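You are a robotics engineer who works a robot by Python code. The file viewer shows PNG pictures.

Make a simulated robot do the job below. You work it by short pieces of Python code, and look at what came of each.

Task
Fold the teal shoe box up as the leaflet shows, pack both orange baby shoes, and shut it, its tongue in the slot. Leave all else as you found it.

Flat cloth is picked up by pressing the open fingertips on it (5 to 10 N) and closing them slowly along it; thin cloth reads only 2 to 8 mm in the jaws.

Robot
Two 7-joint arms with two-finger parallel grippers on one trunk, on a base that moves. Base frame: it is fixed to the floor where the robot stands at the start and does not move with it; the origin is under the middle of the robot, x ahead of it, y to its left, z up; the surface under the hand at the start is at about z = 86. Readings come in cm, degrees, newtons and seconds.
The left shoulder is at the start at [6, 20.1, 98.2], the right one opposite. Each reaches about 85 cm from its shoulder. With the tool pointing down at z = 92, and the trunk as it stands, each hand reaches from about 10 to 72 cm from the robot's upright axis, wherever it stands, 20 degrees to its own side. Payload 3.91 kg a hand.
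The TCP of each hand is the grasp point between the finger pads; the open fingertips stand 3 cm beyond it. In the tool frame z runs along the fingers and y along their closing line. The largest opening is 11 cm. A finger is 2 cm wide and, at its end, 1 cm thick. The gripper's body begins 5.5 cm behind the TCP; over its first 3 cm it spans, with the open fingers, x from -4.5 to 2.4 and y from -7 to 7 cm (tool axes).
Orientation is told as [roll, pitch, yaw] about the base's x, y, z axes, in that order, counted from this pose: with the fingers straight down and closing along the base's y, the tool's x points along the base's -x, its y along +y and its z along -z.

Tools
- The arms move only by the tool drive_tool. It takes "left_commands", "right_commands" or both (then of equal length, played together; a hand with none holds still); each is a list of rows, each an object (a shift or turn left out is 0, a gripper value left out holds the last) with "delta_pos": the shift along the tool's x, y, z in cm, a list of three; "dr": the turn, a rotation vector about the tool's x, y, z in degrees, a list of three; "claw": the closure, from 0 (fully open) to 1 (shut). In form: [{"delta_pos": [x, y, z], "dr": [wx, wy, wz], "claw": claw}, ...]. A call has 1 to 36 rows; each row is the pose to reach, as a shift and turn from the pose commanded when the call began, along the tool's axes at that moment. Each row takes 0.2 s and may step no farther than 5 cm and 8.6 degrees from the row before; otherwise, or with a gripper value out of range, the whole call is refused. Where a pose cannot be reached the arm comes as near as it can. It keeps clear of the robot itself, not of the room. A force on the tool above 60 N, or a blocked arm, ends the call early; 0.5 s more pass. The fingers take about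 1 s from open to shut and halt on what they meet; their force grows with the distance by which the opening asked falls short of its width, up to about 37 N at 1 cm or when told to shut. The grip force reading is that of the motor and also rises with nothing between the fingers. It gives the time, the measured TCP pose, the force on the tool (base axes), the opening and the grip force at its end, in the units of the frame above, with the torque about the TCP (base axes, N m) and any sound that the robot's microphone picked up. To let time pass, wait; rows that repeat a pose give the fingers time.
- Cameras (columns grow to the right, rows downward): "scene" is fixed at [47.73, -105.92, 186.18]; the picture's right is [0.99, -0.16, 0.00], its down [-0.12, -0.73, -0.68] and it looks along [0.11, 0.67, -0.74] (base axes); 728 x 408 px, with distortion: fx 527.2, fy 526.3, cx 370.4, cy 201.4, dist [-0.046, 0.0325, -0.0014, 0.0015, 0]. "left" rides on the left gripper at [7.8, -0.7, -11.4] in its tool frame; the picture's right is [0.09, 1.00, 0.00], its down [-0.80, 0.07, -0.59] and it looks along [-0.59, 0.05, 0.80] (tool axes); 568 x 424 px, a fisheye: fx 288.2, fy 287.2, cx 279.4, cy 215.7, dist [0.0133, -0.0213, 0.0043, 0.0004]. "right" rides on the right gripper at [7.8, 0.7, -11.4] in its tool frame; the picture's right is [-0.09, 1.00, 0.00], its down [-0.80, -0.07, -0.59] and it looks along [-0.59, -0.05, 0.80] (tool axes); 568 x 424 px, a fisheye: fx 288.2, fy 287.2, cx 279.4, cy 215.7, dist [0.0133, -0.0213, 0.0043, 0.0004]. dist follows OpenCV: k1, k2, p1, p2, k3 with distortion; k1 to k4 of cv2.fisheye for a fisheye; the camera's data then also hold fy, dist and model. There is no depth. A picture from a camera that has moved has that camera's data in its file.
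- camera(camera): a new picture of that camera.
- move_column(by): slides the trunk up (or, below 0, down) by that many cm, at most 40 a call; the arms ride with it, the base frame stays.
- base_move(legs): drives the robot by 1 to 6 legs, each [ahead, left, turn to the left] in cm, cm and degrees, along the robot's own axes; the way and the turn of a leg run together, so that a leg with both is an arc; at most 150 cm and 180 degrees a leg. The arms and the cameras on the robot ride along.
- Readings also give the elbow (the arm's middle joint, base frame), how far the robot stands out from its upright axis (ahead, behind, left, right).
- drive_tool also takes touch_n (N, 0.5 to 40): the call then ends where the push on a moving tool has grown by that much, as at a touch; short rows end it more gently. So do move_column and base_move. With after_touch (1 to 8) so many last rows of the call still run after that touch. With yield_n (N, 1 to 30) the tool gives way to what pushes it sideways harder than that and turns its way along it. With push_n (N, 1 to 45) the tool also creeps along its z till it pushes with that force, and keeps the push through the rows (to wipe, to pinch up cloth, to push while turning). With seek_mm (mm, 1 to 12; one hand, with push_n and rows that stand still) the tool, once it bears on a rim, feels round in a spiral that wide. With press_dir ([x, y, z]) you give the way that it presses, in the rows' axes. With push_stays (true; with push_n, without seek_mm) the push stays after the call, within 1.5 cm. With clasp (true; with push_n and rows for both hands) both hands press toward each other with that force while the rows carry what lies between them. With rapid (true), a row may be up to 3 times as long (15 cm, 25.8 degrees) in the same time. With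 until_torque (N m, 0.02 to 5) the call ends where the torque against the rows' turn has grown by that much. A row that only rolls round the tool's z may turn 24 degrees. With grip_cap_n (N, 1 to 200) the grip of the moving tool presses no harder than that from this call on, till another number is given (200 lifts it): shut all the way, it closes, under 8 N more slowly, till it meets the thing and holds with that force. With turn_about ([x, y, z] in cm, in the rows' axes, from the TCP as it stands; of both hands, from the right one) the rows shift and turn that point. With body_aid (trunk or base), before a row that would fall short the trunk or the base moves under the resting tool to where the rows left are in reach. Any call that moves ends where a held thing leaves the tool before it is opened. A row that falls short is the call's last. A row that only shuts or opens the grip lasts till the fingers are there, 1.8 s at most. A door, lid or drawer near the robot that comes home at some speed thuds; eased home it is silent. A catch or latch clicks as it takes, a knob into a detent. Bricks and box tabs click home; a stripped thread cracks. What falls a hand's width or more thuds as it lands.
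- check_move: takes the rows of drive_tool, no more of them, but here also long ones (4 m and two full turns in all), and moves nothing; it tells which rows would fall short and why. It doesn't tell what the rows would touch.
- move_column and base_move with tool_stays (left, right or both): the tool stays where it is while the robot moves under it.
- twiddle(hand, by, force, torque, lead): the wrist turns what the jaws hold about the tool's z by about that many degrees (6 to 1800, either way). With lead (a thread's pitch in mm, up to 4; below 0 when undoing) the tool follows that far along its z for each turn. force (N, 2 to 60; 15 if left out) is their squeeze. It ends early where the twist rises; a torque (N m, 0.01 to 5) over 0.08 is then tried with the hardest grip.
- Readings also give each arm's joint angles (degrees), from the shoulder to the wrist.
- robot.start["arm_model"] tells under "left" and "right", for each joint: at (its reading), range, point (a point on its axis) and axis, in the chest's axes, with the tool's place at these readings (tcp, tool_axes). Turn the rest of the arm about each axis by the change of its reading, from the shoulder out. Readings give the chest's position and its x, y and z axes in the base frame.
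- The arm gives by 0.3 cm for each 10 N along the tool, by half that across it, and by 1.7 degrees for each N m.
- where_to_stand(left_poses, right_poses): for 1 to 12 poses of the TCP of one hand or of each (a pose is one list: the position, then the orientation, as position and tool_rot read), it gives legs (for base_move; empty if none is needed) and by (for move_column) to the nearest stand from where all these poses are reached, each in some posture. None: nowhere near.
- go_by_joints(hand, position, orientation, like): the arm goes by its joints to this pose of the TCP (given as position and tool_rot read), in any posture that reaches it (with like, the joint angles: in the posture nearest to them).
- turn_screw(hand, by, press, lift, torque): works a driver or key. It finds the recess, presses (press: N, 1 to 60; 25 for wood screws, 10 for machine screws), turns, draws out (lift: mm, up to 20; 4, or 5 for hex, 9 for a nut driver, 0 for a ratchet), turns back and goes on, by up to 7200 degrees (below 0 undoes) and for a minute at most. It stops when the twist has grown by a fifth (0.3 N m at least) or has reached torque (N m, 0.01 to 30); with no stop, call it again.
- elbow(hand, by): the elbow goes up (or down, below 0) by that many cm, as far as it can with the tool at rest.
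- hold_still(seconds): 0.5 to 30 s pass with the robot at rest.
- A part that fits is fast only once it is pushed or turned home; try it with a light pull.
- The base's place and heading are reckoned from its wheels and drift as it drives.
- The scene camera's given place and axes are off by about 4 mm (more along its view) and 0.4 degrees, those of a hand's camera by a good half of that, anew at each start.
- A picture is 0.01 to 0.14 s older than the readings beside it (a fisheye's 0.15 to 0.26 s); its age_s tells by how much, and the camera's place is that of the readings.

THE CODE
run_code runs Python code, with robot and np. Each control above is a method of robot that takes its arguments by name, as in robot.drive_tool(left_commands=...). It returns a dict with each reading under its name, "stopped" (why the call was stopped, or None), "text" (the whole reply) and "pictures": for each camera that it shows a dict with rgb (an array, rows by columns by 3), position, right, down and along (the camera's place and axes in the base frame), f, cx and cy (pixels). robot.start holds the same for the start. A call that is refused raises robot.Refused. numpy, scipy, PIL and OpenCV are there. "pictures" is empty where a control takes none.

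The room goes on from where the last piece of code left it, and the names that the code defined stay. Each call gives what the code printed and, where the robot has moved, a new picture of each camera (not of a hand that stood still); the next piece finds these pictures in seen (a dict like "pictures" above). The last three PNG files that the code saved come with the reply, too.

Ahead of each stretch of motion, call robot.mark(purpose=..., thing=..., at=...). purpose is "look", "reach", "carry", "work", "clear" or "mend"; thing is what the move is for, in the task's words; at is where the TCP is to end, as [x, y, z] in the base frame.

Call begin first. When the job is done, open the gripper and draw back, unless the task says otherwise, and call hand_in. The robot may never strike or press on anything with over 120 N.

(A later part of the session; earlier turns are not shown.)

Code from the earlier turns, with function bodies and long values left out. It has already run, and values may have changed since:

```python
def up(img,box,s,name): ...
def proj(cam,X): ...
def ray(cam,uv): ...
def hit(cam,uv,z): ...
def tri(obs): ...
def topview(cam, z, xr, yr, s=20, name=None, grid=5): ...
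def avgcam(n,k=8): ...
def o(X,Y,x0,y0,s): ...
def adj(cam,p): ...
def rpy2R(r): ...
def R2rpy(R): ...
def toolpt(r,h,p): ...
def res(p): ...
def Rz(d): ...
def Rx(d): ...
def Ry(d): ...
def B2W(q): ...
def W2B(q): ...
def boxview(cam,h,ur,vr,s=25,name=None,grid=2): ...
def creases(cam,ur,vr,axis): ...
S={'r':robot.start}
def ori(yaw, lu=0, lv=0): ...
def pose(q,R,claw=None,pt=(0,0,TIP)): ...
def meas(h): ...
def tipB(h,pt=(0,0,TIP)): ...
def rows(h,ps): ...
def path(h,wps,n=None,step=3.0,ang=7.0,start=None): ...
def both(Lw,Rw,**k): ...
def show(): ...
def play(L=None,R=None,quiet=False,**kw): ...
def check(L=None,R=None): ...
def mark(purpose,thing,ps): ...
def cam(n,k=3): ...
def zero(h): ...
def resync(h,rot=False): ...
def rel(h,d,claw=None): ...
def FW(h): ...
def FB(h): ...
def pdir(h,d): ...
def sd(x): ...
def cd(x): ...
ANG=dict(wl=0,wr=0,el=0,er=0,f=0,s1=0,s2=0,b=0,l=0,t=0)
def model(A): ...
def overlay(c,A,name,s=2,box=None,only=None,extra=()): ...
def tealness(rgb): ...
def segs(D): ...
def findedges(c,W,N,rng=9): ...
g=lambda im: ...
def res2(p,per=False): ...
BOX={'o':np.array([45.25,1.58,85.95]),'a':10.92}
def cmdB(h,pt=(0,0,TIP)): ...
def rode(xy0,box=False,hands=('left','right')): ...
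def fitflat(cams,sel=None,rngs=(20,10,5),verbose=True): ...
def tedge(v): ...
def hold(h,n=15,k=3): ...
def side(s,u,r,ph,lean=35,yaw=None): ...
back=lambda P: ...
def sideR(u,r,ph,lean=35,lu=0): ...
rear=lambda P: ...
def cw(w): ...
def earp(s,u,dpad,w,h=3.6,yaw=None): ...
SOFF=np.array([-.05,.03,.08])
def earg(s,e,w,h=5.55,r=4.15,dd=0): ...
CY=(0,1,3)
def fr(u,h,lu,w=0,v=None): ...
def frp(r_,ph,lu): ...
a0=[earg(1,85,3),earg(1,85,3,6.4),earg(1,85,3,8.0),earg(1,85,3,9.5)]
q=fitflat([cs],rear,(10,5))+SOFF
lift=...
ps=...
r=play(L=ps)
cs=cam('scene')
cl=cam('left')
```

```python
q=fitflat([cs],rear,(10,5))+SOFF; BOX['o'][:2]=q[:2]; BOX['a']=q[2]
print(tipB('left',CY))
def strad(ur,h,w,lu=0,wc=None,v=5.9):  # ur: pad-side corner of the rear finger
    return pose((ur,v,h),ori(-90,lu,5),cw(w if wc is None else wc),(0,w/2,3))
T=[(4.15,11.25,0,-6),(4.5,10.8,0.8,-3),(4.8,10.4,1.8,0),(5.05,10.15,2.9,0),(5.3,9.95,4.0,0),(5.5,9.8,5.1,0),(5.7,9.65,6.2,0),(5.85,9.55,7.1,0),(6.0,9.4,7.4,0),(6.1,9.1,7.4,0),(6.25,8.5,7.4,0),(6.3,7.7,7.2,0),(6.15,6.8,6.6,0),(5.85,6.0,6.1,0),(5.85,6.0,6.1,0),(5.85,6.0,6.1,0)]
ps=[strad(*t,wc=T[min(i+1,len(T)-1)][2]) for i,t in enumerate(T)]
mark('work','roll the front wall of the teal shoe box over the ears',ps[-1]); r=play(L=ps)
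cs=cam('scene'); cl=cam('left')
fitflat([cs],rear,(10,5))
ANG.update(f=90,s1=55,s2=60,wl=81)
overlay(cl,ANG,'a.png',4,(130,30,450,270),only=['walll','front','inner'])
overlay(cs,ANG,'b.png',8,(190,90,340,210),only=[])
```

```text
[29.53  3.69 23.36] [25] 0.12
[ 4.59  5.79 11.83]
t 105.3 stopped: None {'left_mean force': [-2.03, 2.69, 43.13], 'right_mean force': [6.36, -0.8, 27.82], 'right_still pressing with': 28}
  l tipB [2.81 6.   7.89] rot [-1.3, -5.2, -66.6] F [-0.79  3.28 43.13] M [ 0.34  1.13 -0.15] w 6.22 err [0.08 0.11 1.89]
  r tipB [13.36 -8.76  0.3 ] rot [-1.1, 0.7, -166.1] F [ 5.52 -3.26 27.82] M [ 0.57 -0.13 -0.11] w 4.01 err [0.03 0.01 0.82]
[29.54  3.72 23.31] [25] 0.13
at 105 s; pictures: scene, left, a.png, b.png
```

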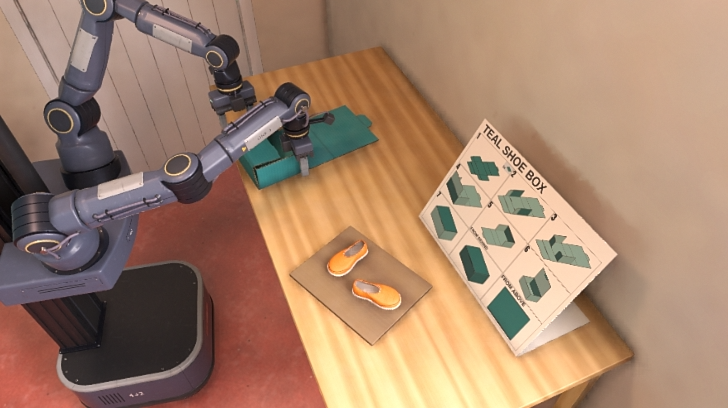

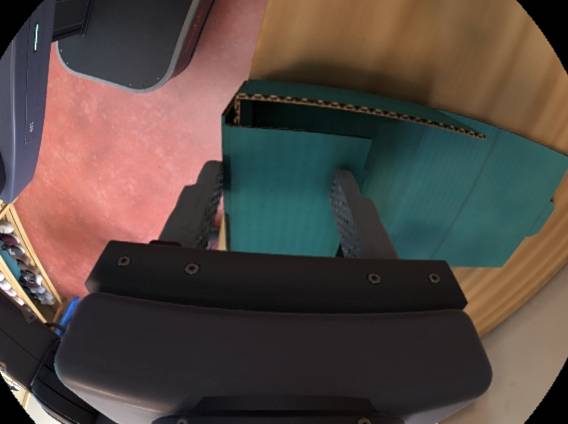

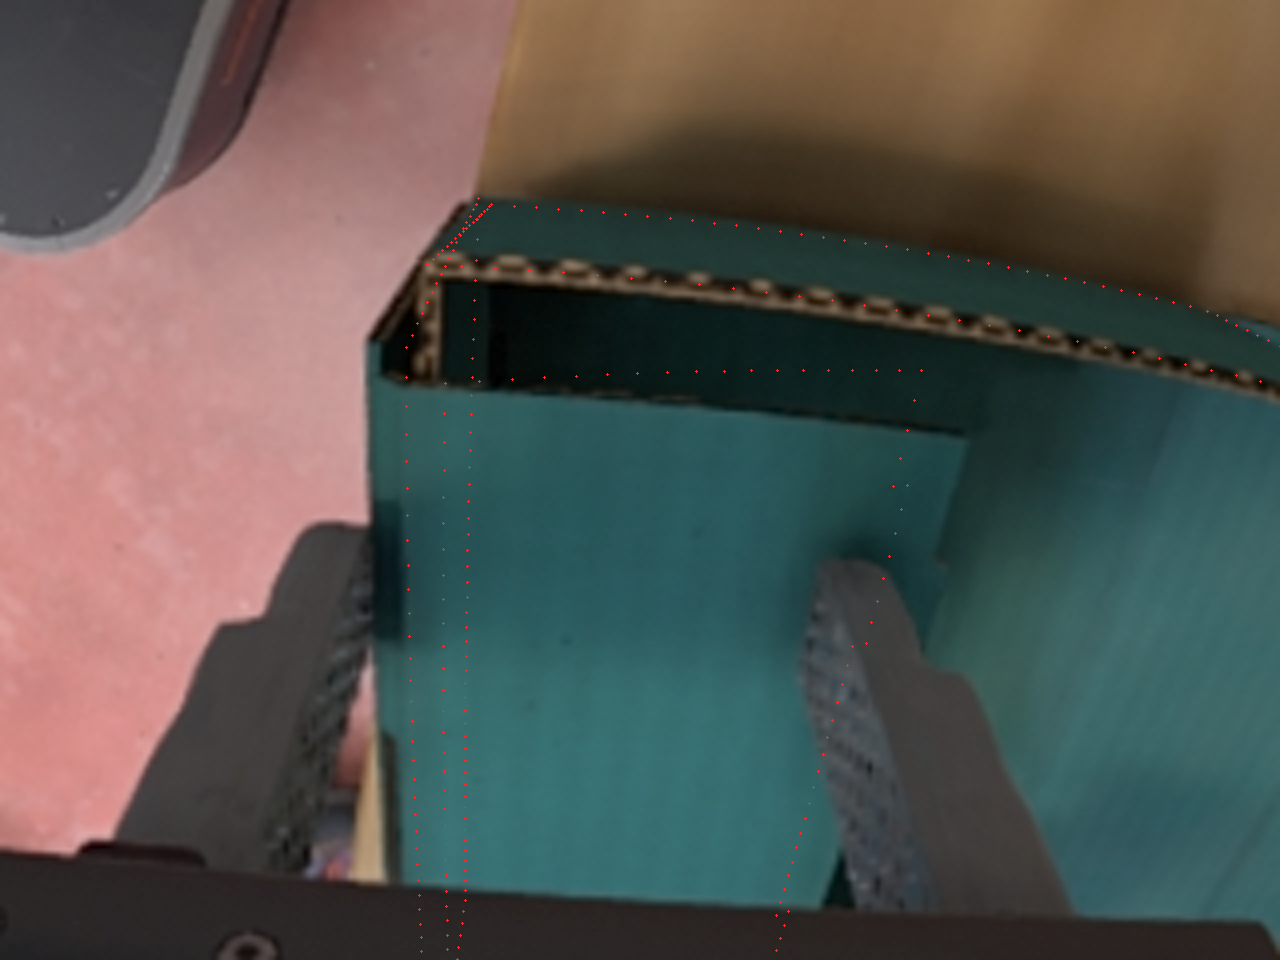

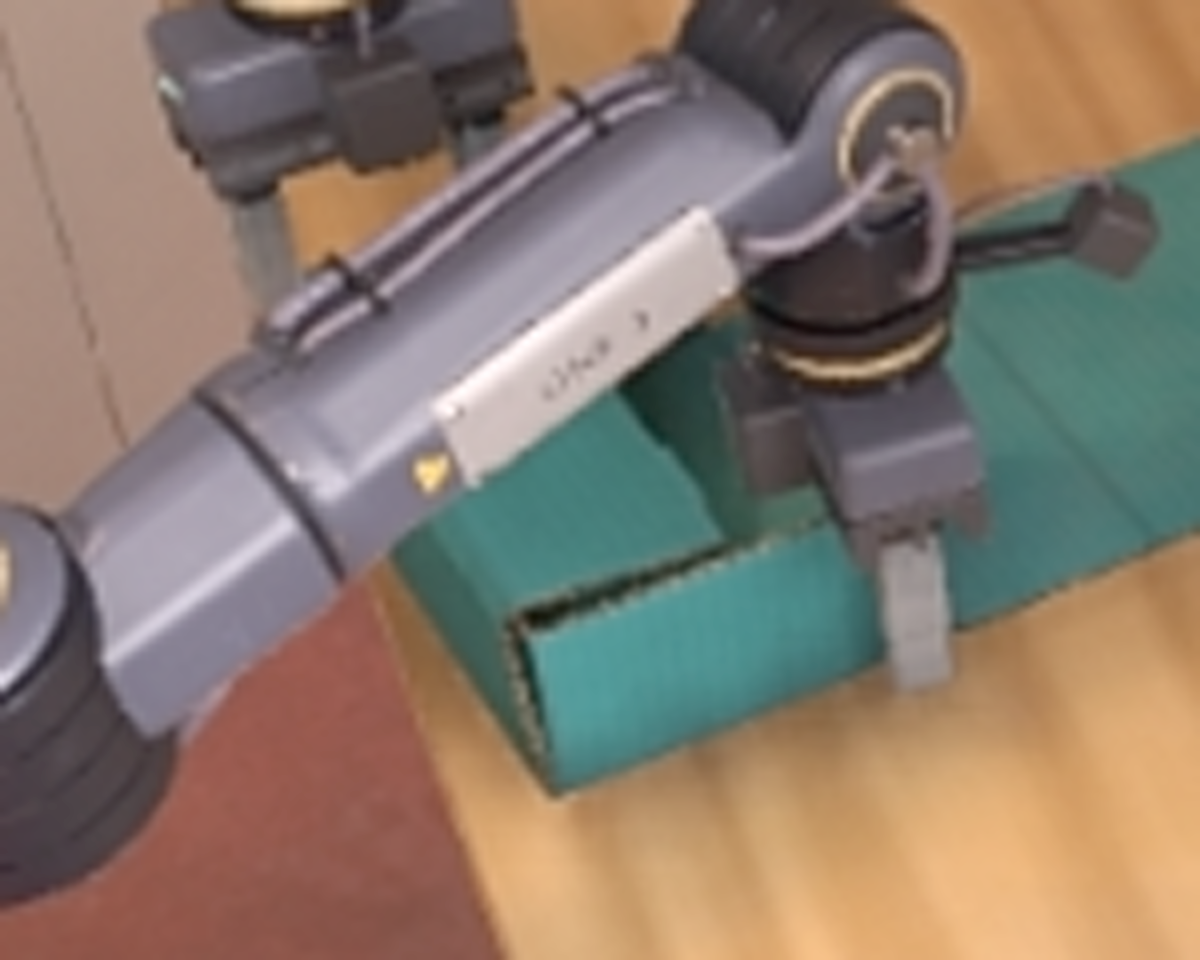

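```python
print(r['text'][-400:])
ps=[strad(5.9,7.0,6.2),strad(5.95,8.0,6.3,wc=7.0),strad(6.05,8.3,7.0,wc=8),strad(6.2,8.3,7.7,wc=8),strad(6.25,8.2,8),strad(6.25,8.1,8)]
mark('mend','front wall of the teal shoe box',ps[-1]); r=play(L=ps)
cl=cam('left'); overlay(cl,{**ANG,'s1':45,'s2':45},'a.png',4,(130,30,450,270),only=['walll','front','inner'])
```

```text
gles: [-5.9, 81.8, 73.5, 28.6, -87.7, 99.3, -159.1]
right_elbow: [19.85, -17.19, 104.0]
left joints allow a turn about the tool's z of: [150.0, -270.0]
trunk travel left (down, up): [-42.6, 16.4]
robot x, y, heading: [-20.61, -0.52, 2.7]
stands out: [75.5, 28.7, 32.1, 28.7]
chest position: [-20.43, -0.51, 98.4]
chest axes: [[0.9986, 0.0521, 0.0011], [-0.0521, 0.9986, -0.0001], [-0.0011, 0.0, 1.0]]
t 106.8 stopped: None {'right_still pressing with': 28}
  l tipB [2.4  5.94 8.21] rot [0.5, -4.9, -66.3] F [1.   0.55 3.6 ] M [ 0.05 -0.19  0.01] w 8.01 err [0.12 0.04 0.11]
  r tipB [13.35 -8.76  0.3 ] rot [-1.1, 0.4, -166.1] F [ 3.55 -2.63 26.  ] M [ 0.55 -0.12 -0.08] w 3.96 err [0.05 0.01 0.82]
at 107 s; pictures: scene, left, a.png
```

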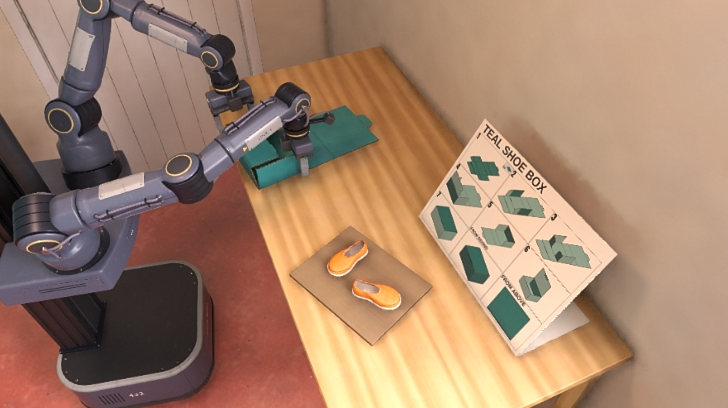

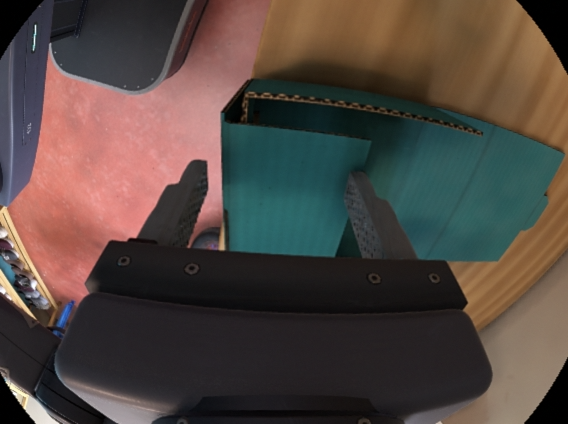

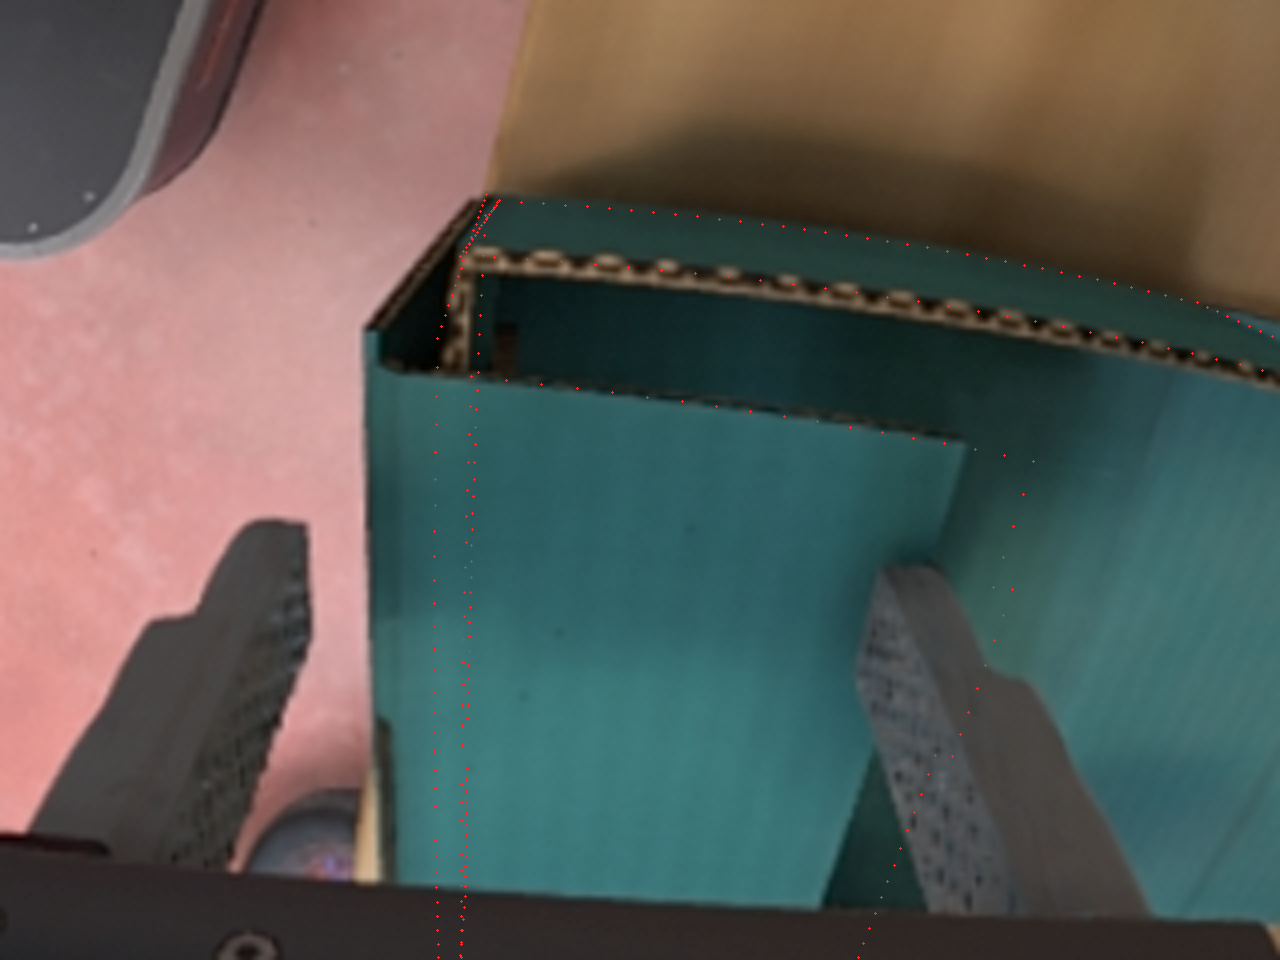

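```python
resync('left')
ps=[strad(6.35,7.7,8),strad(6.35,7.2,8),strad(6.3,6.8,8)]
mark('work','roll the front wall of the teal shoe box over the ears',strad(4.9,4.2,5.1)); r=play(L=ps,touch_n=8)
if not r['stopped']:
    T=[(6.25,6.7,7.2),(6.2,6.5,6.5),(6.0,6.1,6.2),(5.75,5.5,5.95),(5.35,4.8,5.55),(4.9,4.2,5.1),(4.9,4.2,5.1),(4.9,4.2,5.1)]
    ps=[strad(*t,wc=T[min(i+1,len(T)-1)][2]) for i,t in enumerate(T)]
    r=play(L=ps,touch_n=12,grip_cap_n=20); print(r['left_grip_force'])
cl=cam('left'); overlay(cl,{**ANG,'s1':60,'s2':72},'a.png',4,(130,30,450,270),only=['walll','front','inner'])
overlay(cam('scene'),ANG,'b.png',8,(190,90,340,210),only=[])
```

```text
t 107.9 stopped: None {'right_still pressing with': 28}
  l tipB [2.37 5.98 7.13] rot [0.7, -4.9, -66.5] F [1.03 0.86 4.2 ] M [ 0.01 -0.19 -0.02] w 8.06 err [0.03 0.07 0.33]
  r tipB [13.35 -8.75  0.3 ] rot [-1.1, 0.4, -166.1] F [ 2.76 -2.94 27.6 ] M [ 0.59 -0.1  -0.1 ] w 3.96 err [0.04 0.01 0.82]
t 109.9 stopped: None {'left_mean force': [1.42, -0.66, 8.86], 'right_mean force': [4.16, -2.14, 27.73], 'right_still pressing with': 28}
  l tipB [2.48 5.93 4.59] rot [0.9, -5.2, -66.7] F [ 1.04 -1.17  8.86] M [ 0.08 -0.23 -0.02] w 5.15 err [0.09 0.04 0.39]
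  r tipB [13.35 -8.74  0.3 ] rot [-1.1, 0.5, -166.1] F [ 2.97 -3.62 27.73] M [ 0.53 -0.08 -0.1 ] w 3.96 err [0.04 0.02 0.82]
0.4
at 110 s; pictures: scene, left, a.png, b.png
```

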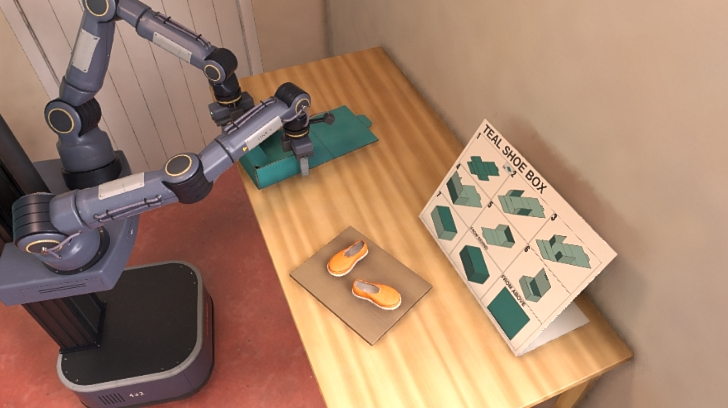

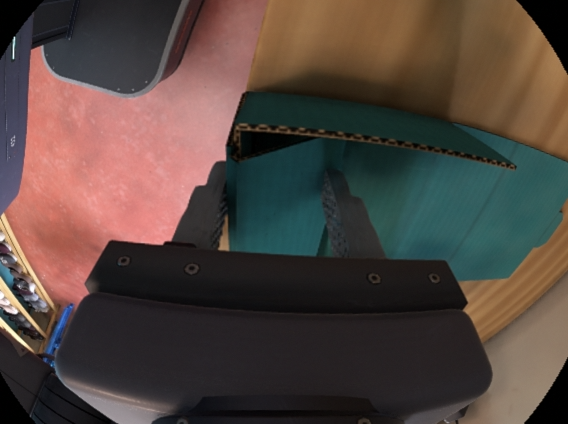

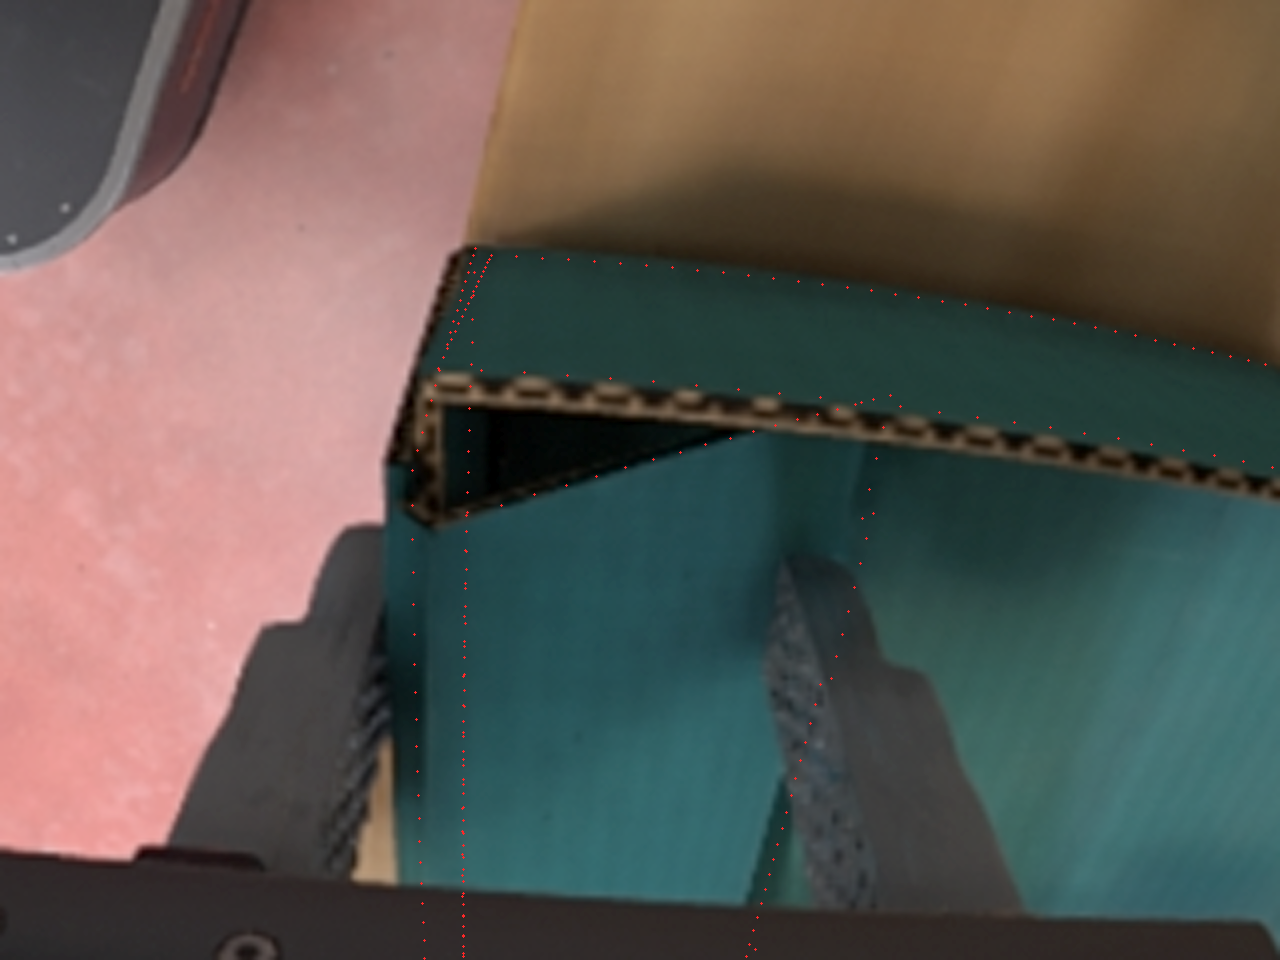

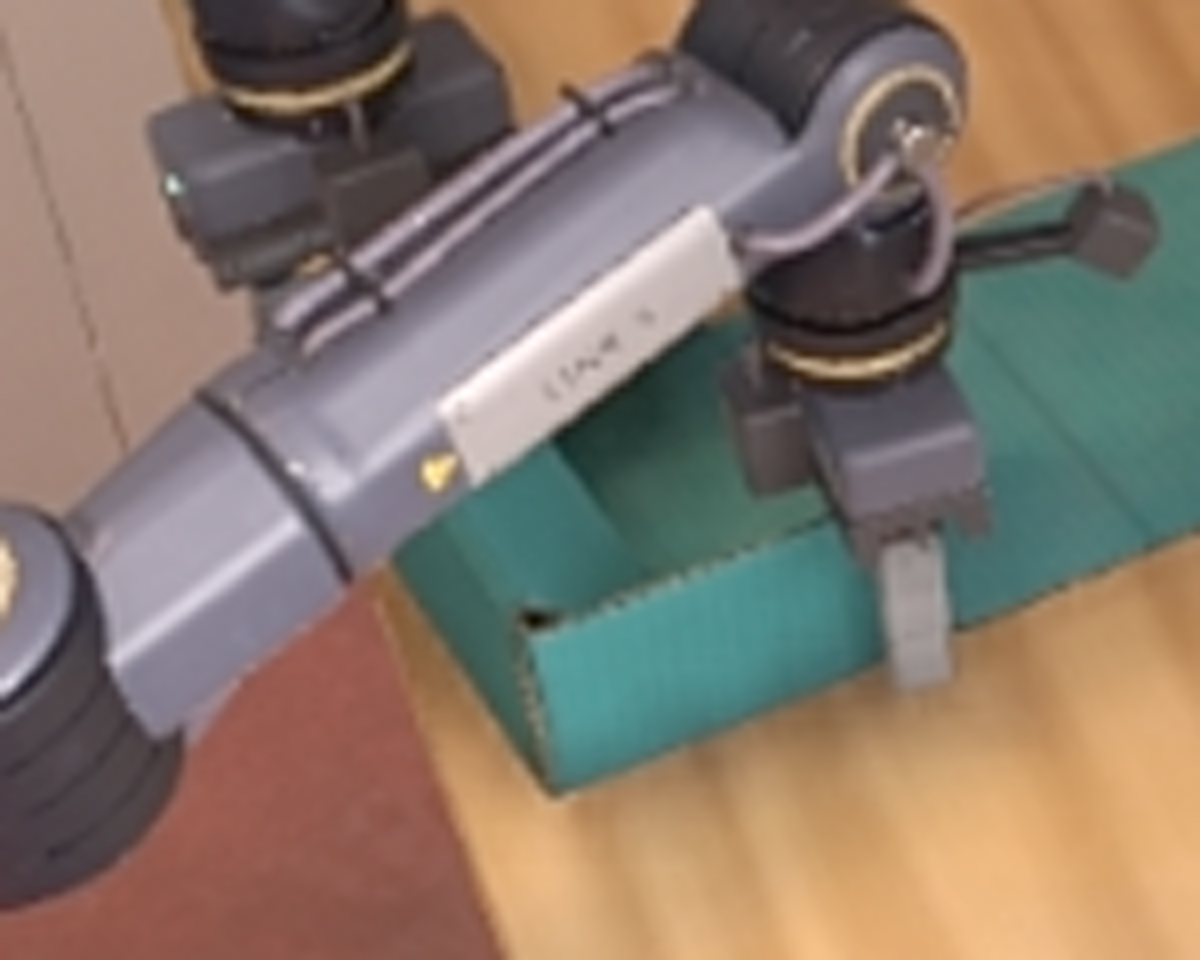

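```python
T=[(4.4,3.7,4.6),(3.8,3.25,4.0),(3.2,2.9,3.4),(2.6,2.65,2.8),(2.1,2.5,2.3),(1.7,2.4,1.9),(1.7,2.4,1.9),(1.7,2.4,1.9)]
ps=[strad(*t,wc=T[min(i+1,len(T)-1)][2]) for i,t in enumerate(T)]
mark('work','roll the front wall of the teal shoe box over the ears',ps[-1])
r=play(L=ps,touch_n=14,grip_cap_n=25); print(r['left_grip_force'])
cl=cam('left'); overlay(cl,{**ANG,'s1':60,'s2':110,'wl':85},'a.png',4,(130,30,450,270),only=['walll'])
overlay(cam('scene'),ANG,'b.png',8,(190,90,340,210),only=[])
```

```text
t 111.3 stopped: stopped in row 4 (left hand): the force on the tool changed by as much as was asked; the commanded pose now lies on the row's line, as far along as the tool got {'right_still pressing with': 28, 'stopped in row 4 (left hand)': "the force on the tool changed by as much as was asked; the commanded pose now lies on the row's line, as far along as the tool got"}
  l tipB [1.93 5.97 4.14] rot [1.3, -5.1, -67.1] F [-2.62  0.48  0.4 ] M [ 0.08 -0.25 -0.04] w 4.26 err [-0.04  0.01  0.01]
  r tipB [13.35 -8.74  0.31] rot [-1.1, 0.4, -166.1] F [ 3.49 -3.26 26.9 ] M [ 0.53 -0.07 -0.11] w 3.96 err [0.04 0.02 0.83]
20.0
at 111 s; pictures: scene, left, a.png, b.png
```

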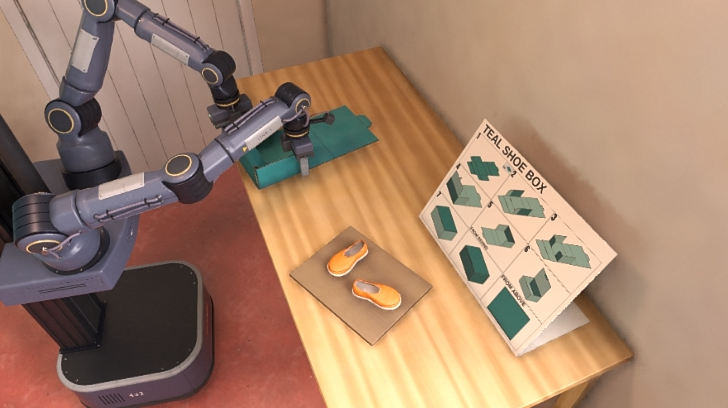

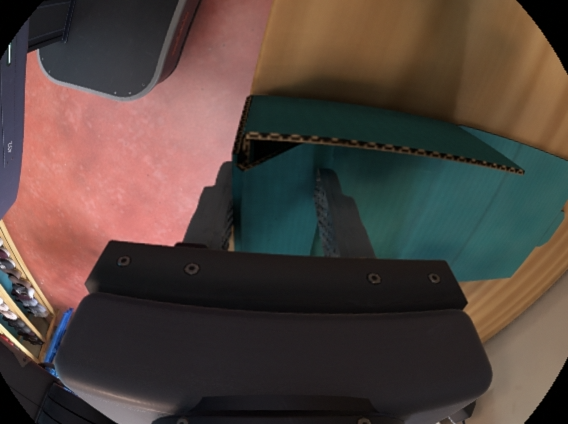

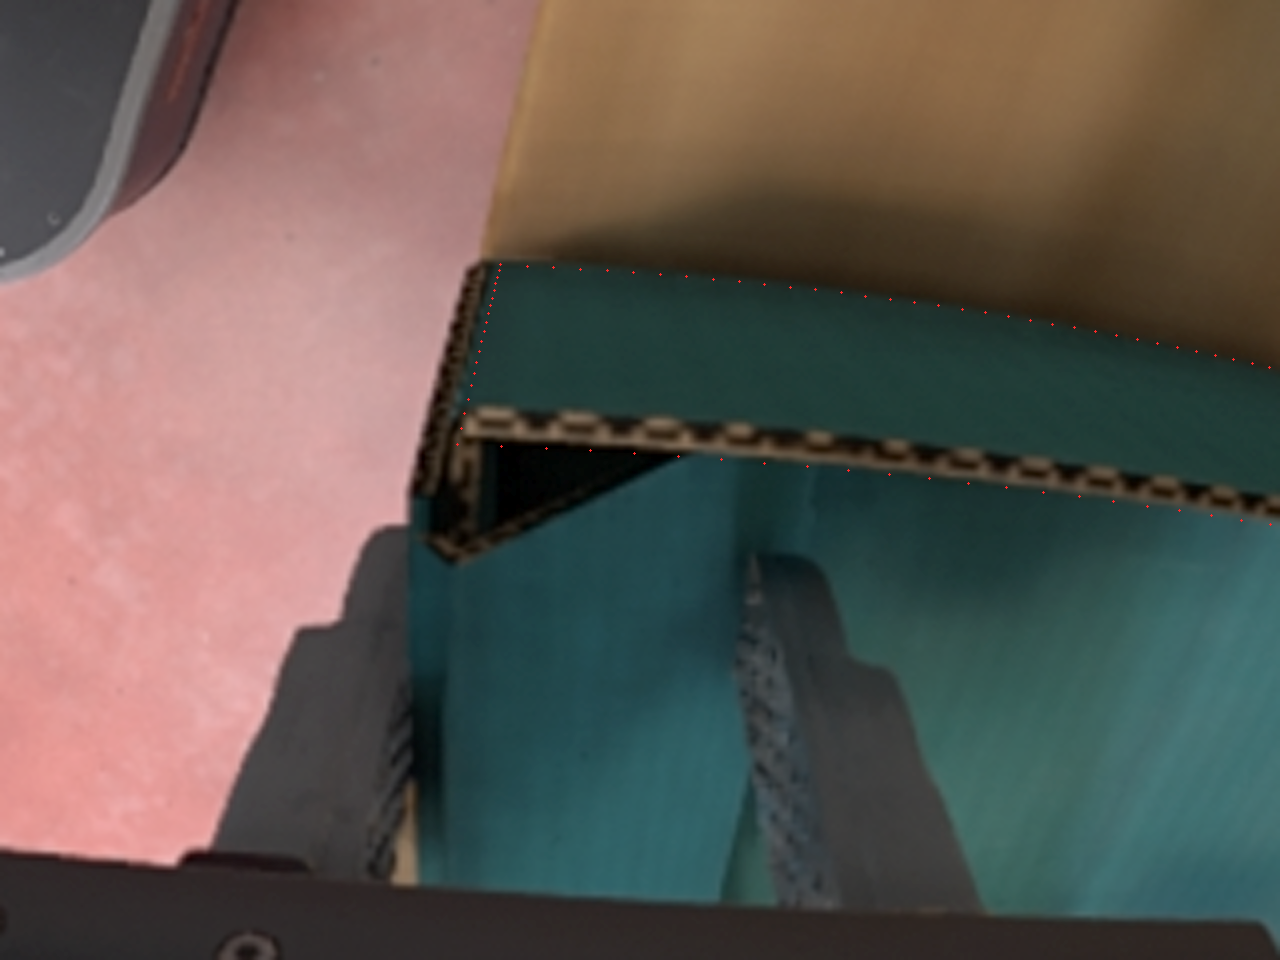

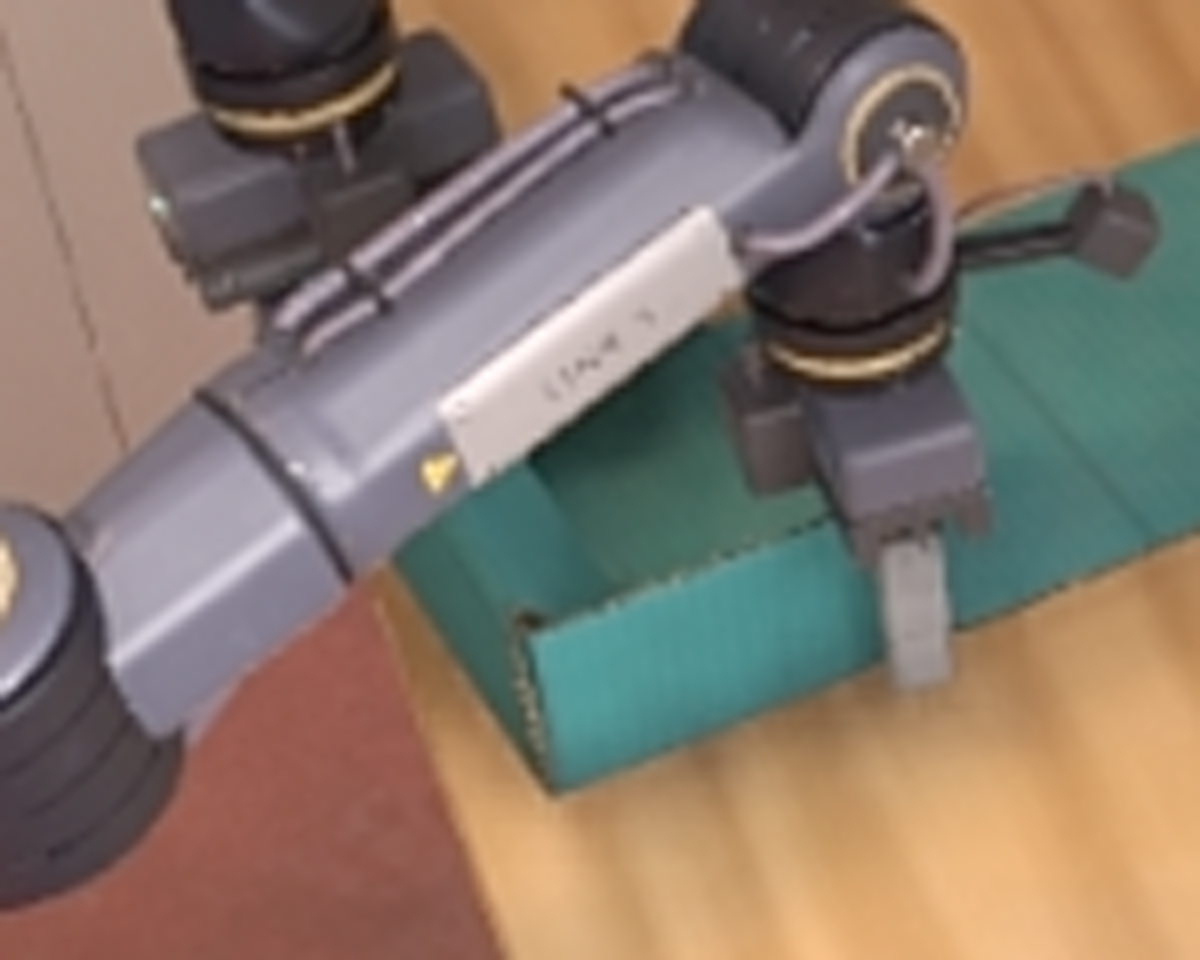

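```python
resync('left',True)
w0=S['r']['left_grip_width']; print(tipB('left',(-1,w0/2,3)))
def piv(u,v,h,g,w,wc=None,lv=0): return pose((u,v,h),ori(-90-g,0,lv),cw(w if wc is None else wc),(-1,w/2,3))
G=[0,4,9,15,21,28,35,42,50,58,66,74,82,88,88]
W=[4.6,5.0,5.5,6.1,6.7,7.3,7.8,8,8,8,8,8,7.6,7.2,7.2]
ps=[piv(min(4.55,4.3+.12*i),4.95,min(4.5,4.3+.1*i),g_,W[i],W[min(i+1,len(W)-1)],max(0,5-.5*i)) for i,g_ in enumerate(G)]
check(ps)
mark('mend','press the left side wall of the teal shoe box upright',ps[-1]); r=play(L=ps,grip_cap_n=200); print(r['left_grip_force'])
cl=cam('left'); overlay(cl,{**ANG,'s1':45,'s2':90,'wl':83},'a.png',2,only=['walll','slotl','inner'])
cs=cam('scene'); fitflat([cs],rear,(10,5)); overlay(cs,ANG,'b.png',8,(190,90,340,210),only=[])
```

```text
[4.05 4.96 4.28]
every row is in reach
t 115.3 stopped: None {'right_still pressing with': 28}
  l tipB [5.61 8.53 4.43] rot [0.6, -0.2, -154.1] F [0.17 0.14 1.6 ] M [-0.05 -0.02  0.01] w 7.2 err [ 0.2  -0.02 -0.07]
  r tipB [13.34 -8.73  0.3 ] rot [-1.1, 0.4, -166.1] F [ 2.19 -3.24 26.5 ] M [ 0.52 -0.09 -0.04] w 3.96 err [0.04 0.04 0.82]
0.3
[29.46  3.69 23.35] [25] 0.1
at 115 s; pictures: scene, left, a.png, b.png
```

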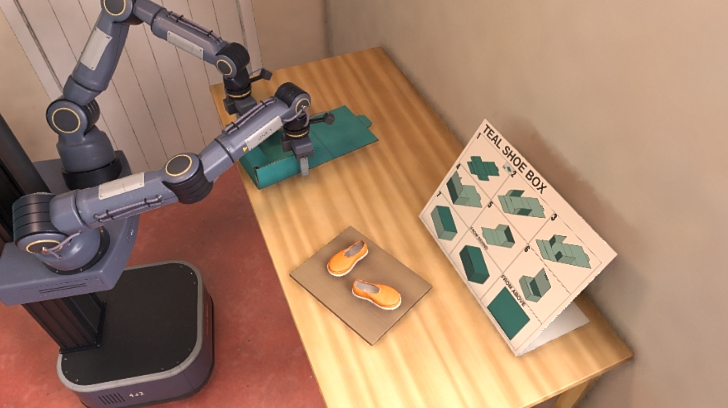

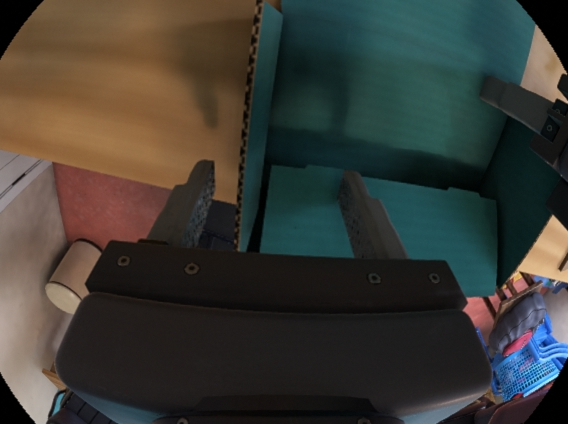

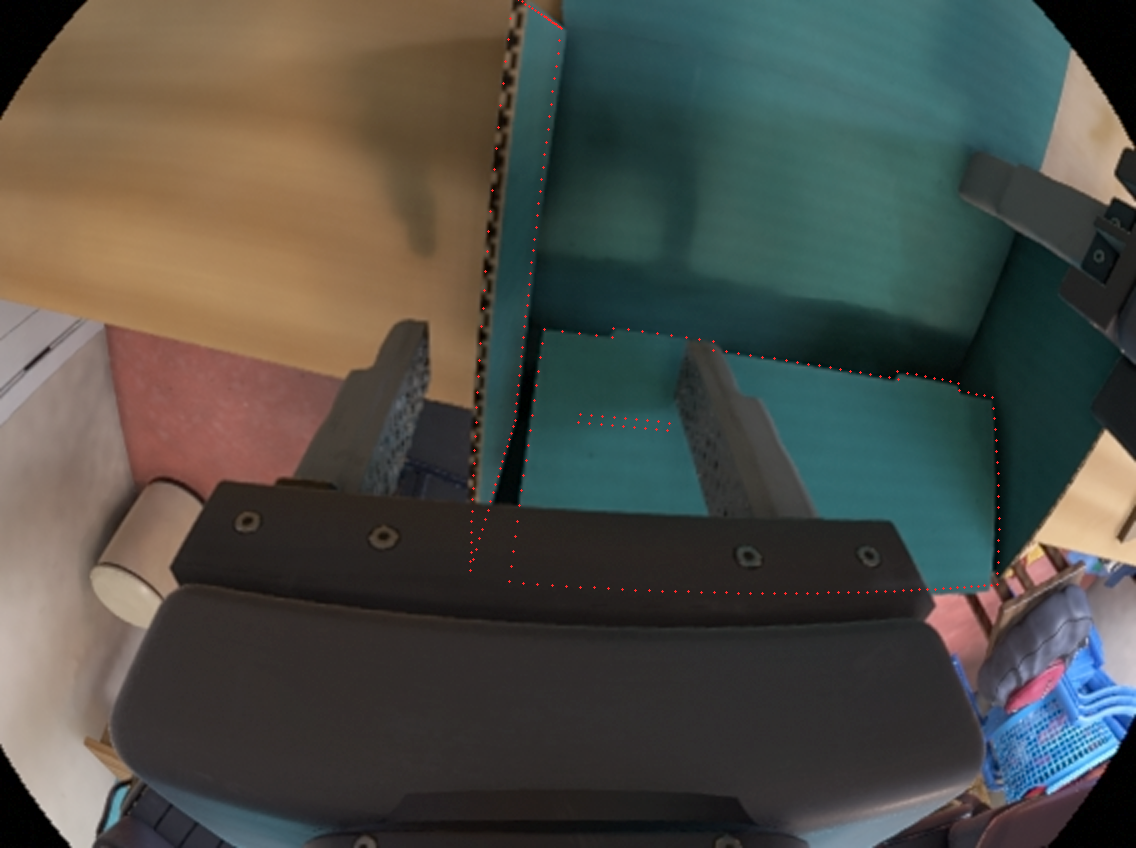

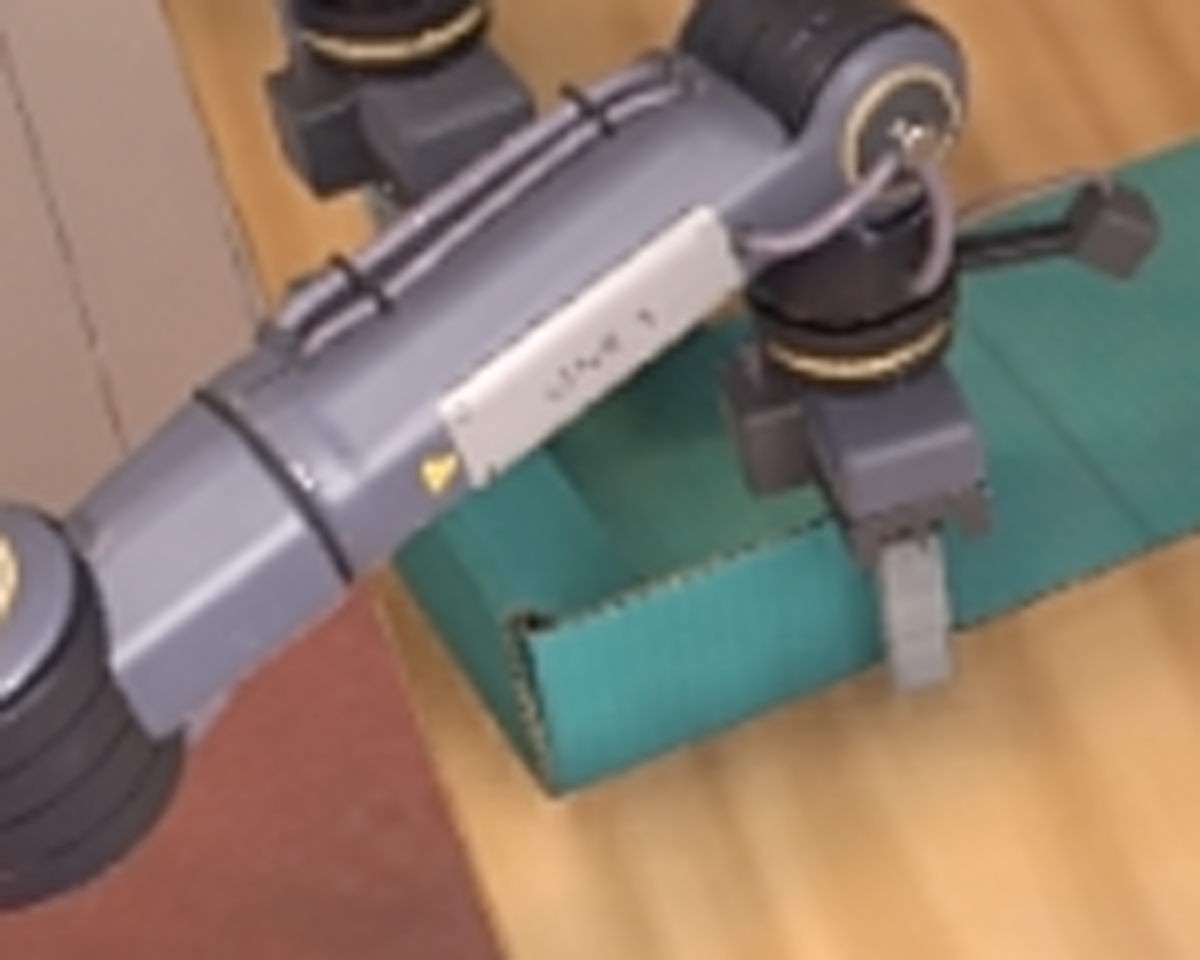

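```python
resync('right')
print(tipB('right',(-1,1.98,-4.6)),tipB('right',(1,1.98,-4.6)))
ps=[rel('right',(0.03,0.12,0),cw(3.35)),rel('right',(0.06,0.3,0),cw(3.35)),rel('right',(0.06,0.3,0),cw(3.35))]
mark('work','press the side walls of the teal shoe box upright',ps[-1])
r=play(R=ps,push_n=32,push_stays=True,press_dir=pdir('right',(0,0,-1)))
resync('left')
W=[6.7,6.1,5.6,5.2,4.85,4.85,4.85]
ps=[piv(4.7,4.93,4.5,88,W[i],W[min(i+1,len(W)-1)]) for i in range(len(W))]
mark('work','press the side walls of the teal shoe box upright',ps[-1]); r=play(L=ps); print(r['left_grip_force'],r['right_grip_force'])
print(tipB('right',(-1,r['right_grip_width']/2,-4.6)),tipB('left',(1,-r['left_grip_width']/2,-.5)))
cl=cam('left'); overlay(cl,{**ANG,'s1':60,'s2':75,'wl':90,'wr':90},'a.png',2,only=['walll','wallr','inner'])
cs=cam('scene'); fitflat([cs],rear,(10,5)); overlay(cs,ANG,'b.png',8,(190,90,340,210),only=[])
```

```text
[ 11.95 -10.65   7.85] [ 13.93 -10.98   7.87]
t 116.2 stopped: None {'right_still pressing with': 32}
  l tipB [5.64 8.56 4.4 ] rot [0.6, -0.1, -154.1] F [0.43 0.25 1.5 ] M [-0.02 -0.01  0.04] w 7.2 err [ 0.22  0.01 -0.1 ]
  r tipB [13.31 -8.55  0.24] rot [-1.1, 0.3, -165.6] F [ 0.88 -3.   31.3 ] M [ 0.57 -0.03  0.07] w 3.38 err [ 0.01 -0.05  0.94]
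t 117.7 stopped: None {'left_mean force': [0.75, 1.66, 1.15], 'right_mean force': [1.83, -3.31, 31.07], 'right_still pressing with': 32}
  l tipB [5.58 7.42 4.67] rot [0.3, -0.4, -154.0] F [1.35 1.22 1.15] M [-0.02 -0.01 -0.01] w 4.81 err [-0.02  0.05  0.17]
  r tipB [13.3  -8.54  0.24] rot [-1.1, 0.3, -165.6] F [ 0.36 -3.76 31.07] M [ 0.54 -0.02  0.01] w 3.36 err [ 0.   -0.04  0.94]
0.1 0.0
[ 11.99 -10.18   7.8 ] [6.49 9.88 8.15]
[29.46  3.69 23.34] [25] 0.1
at 118 s; pictures: scene, right, left, a.png, b.png
```

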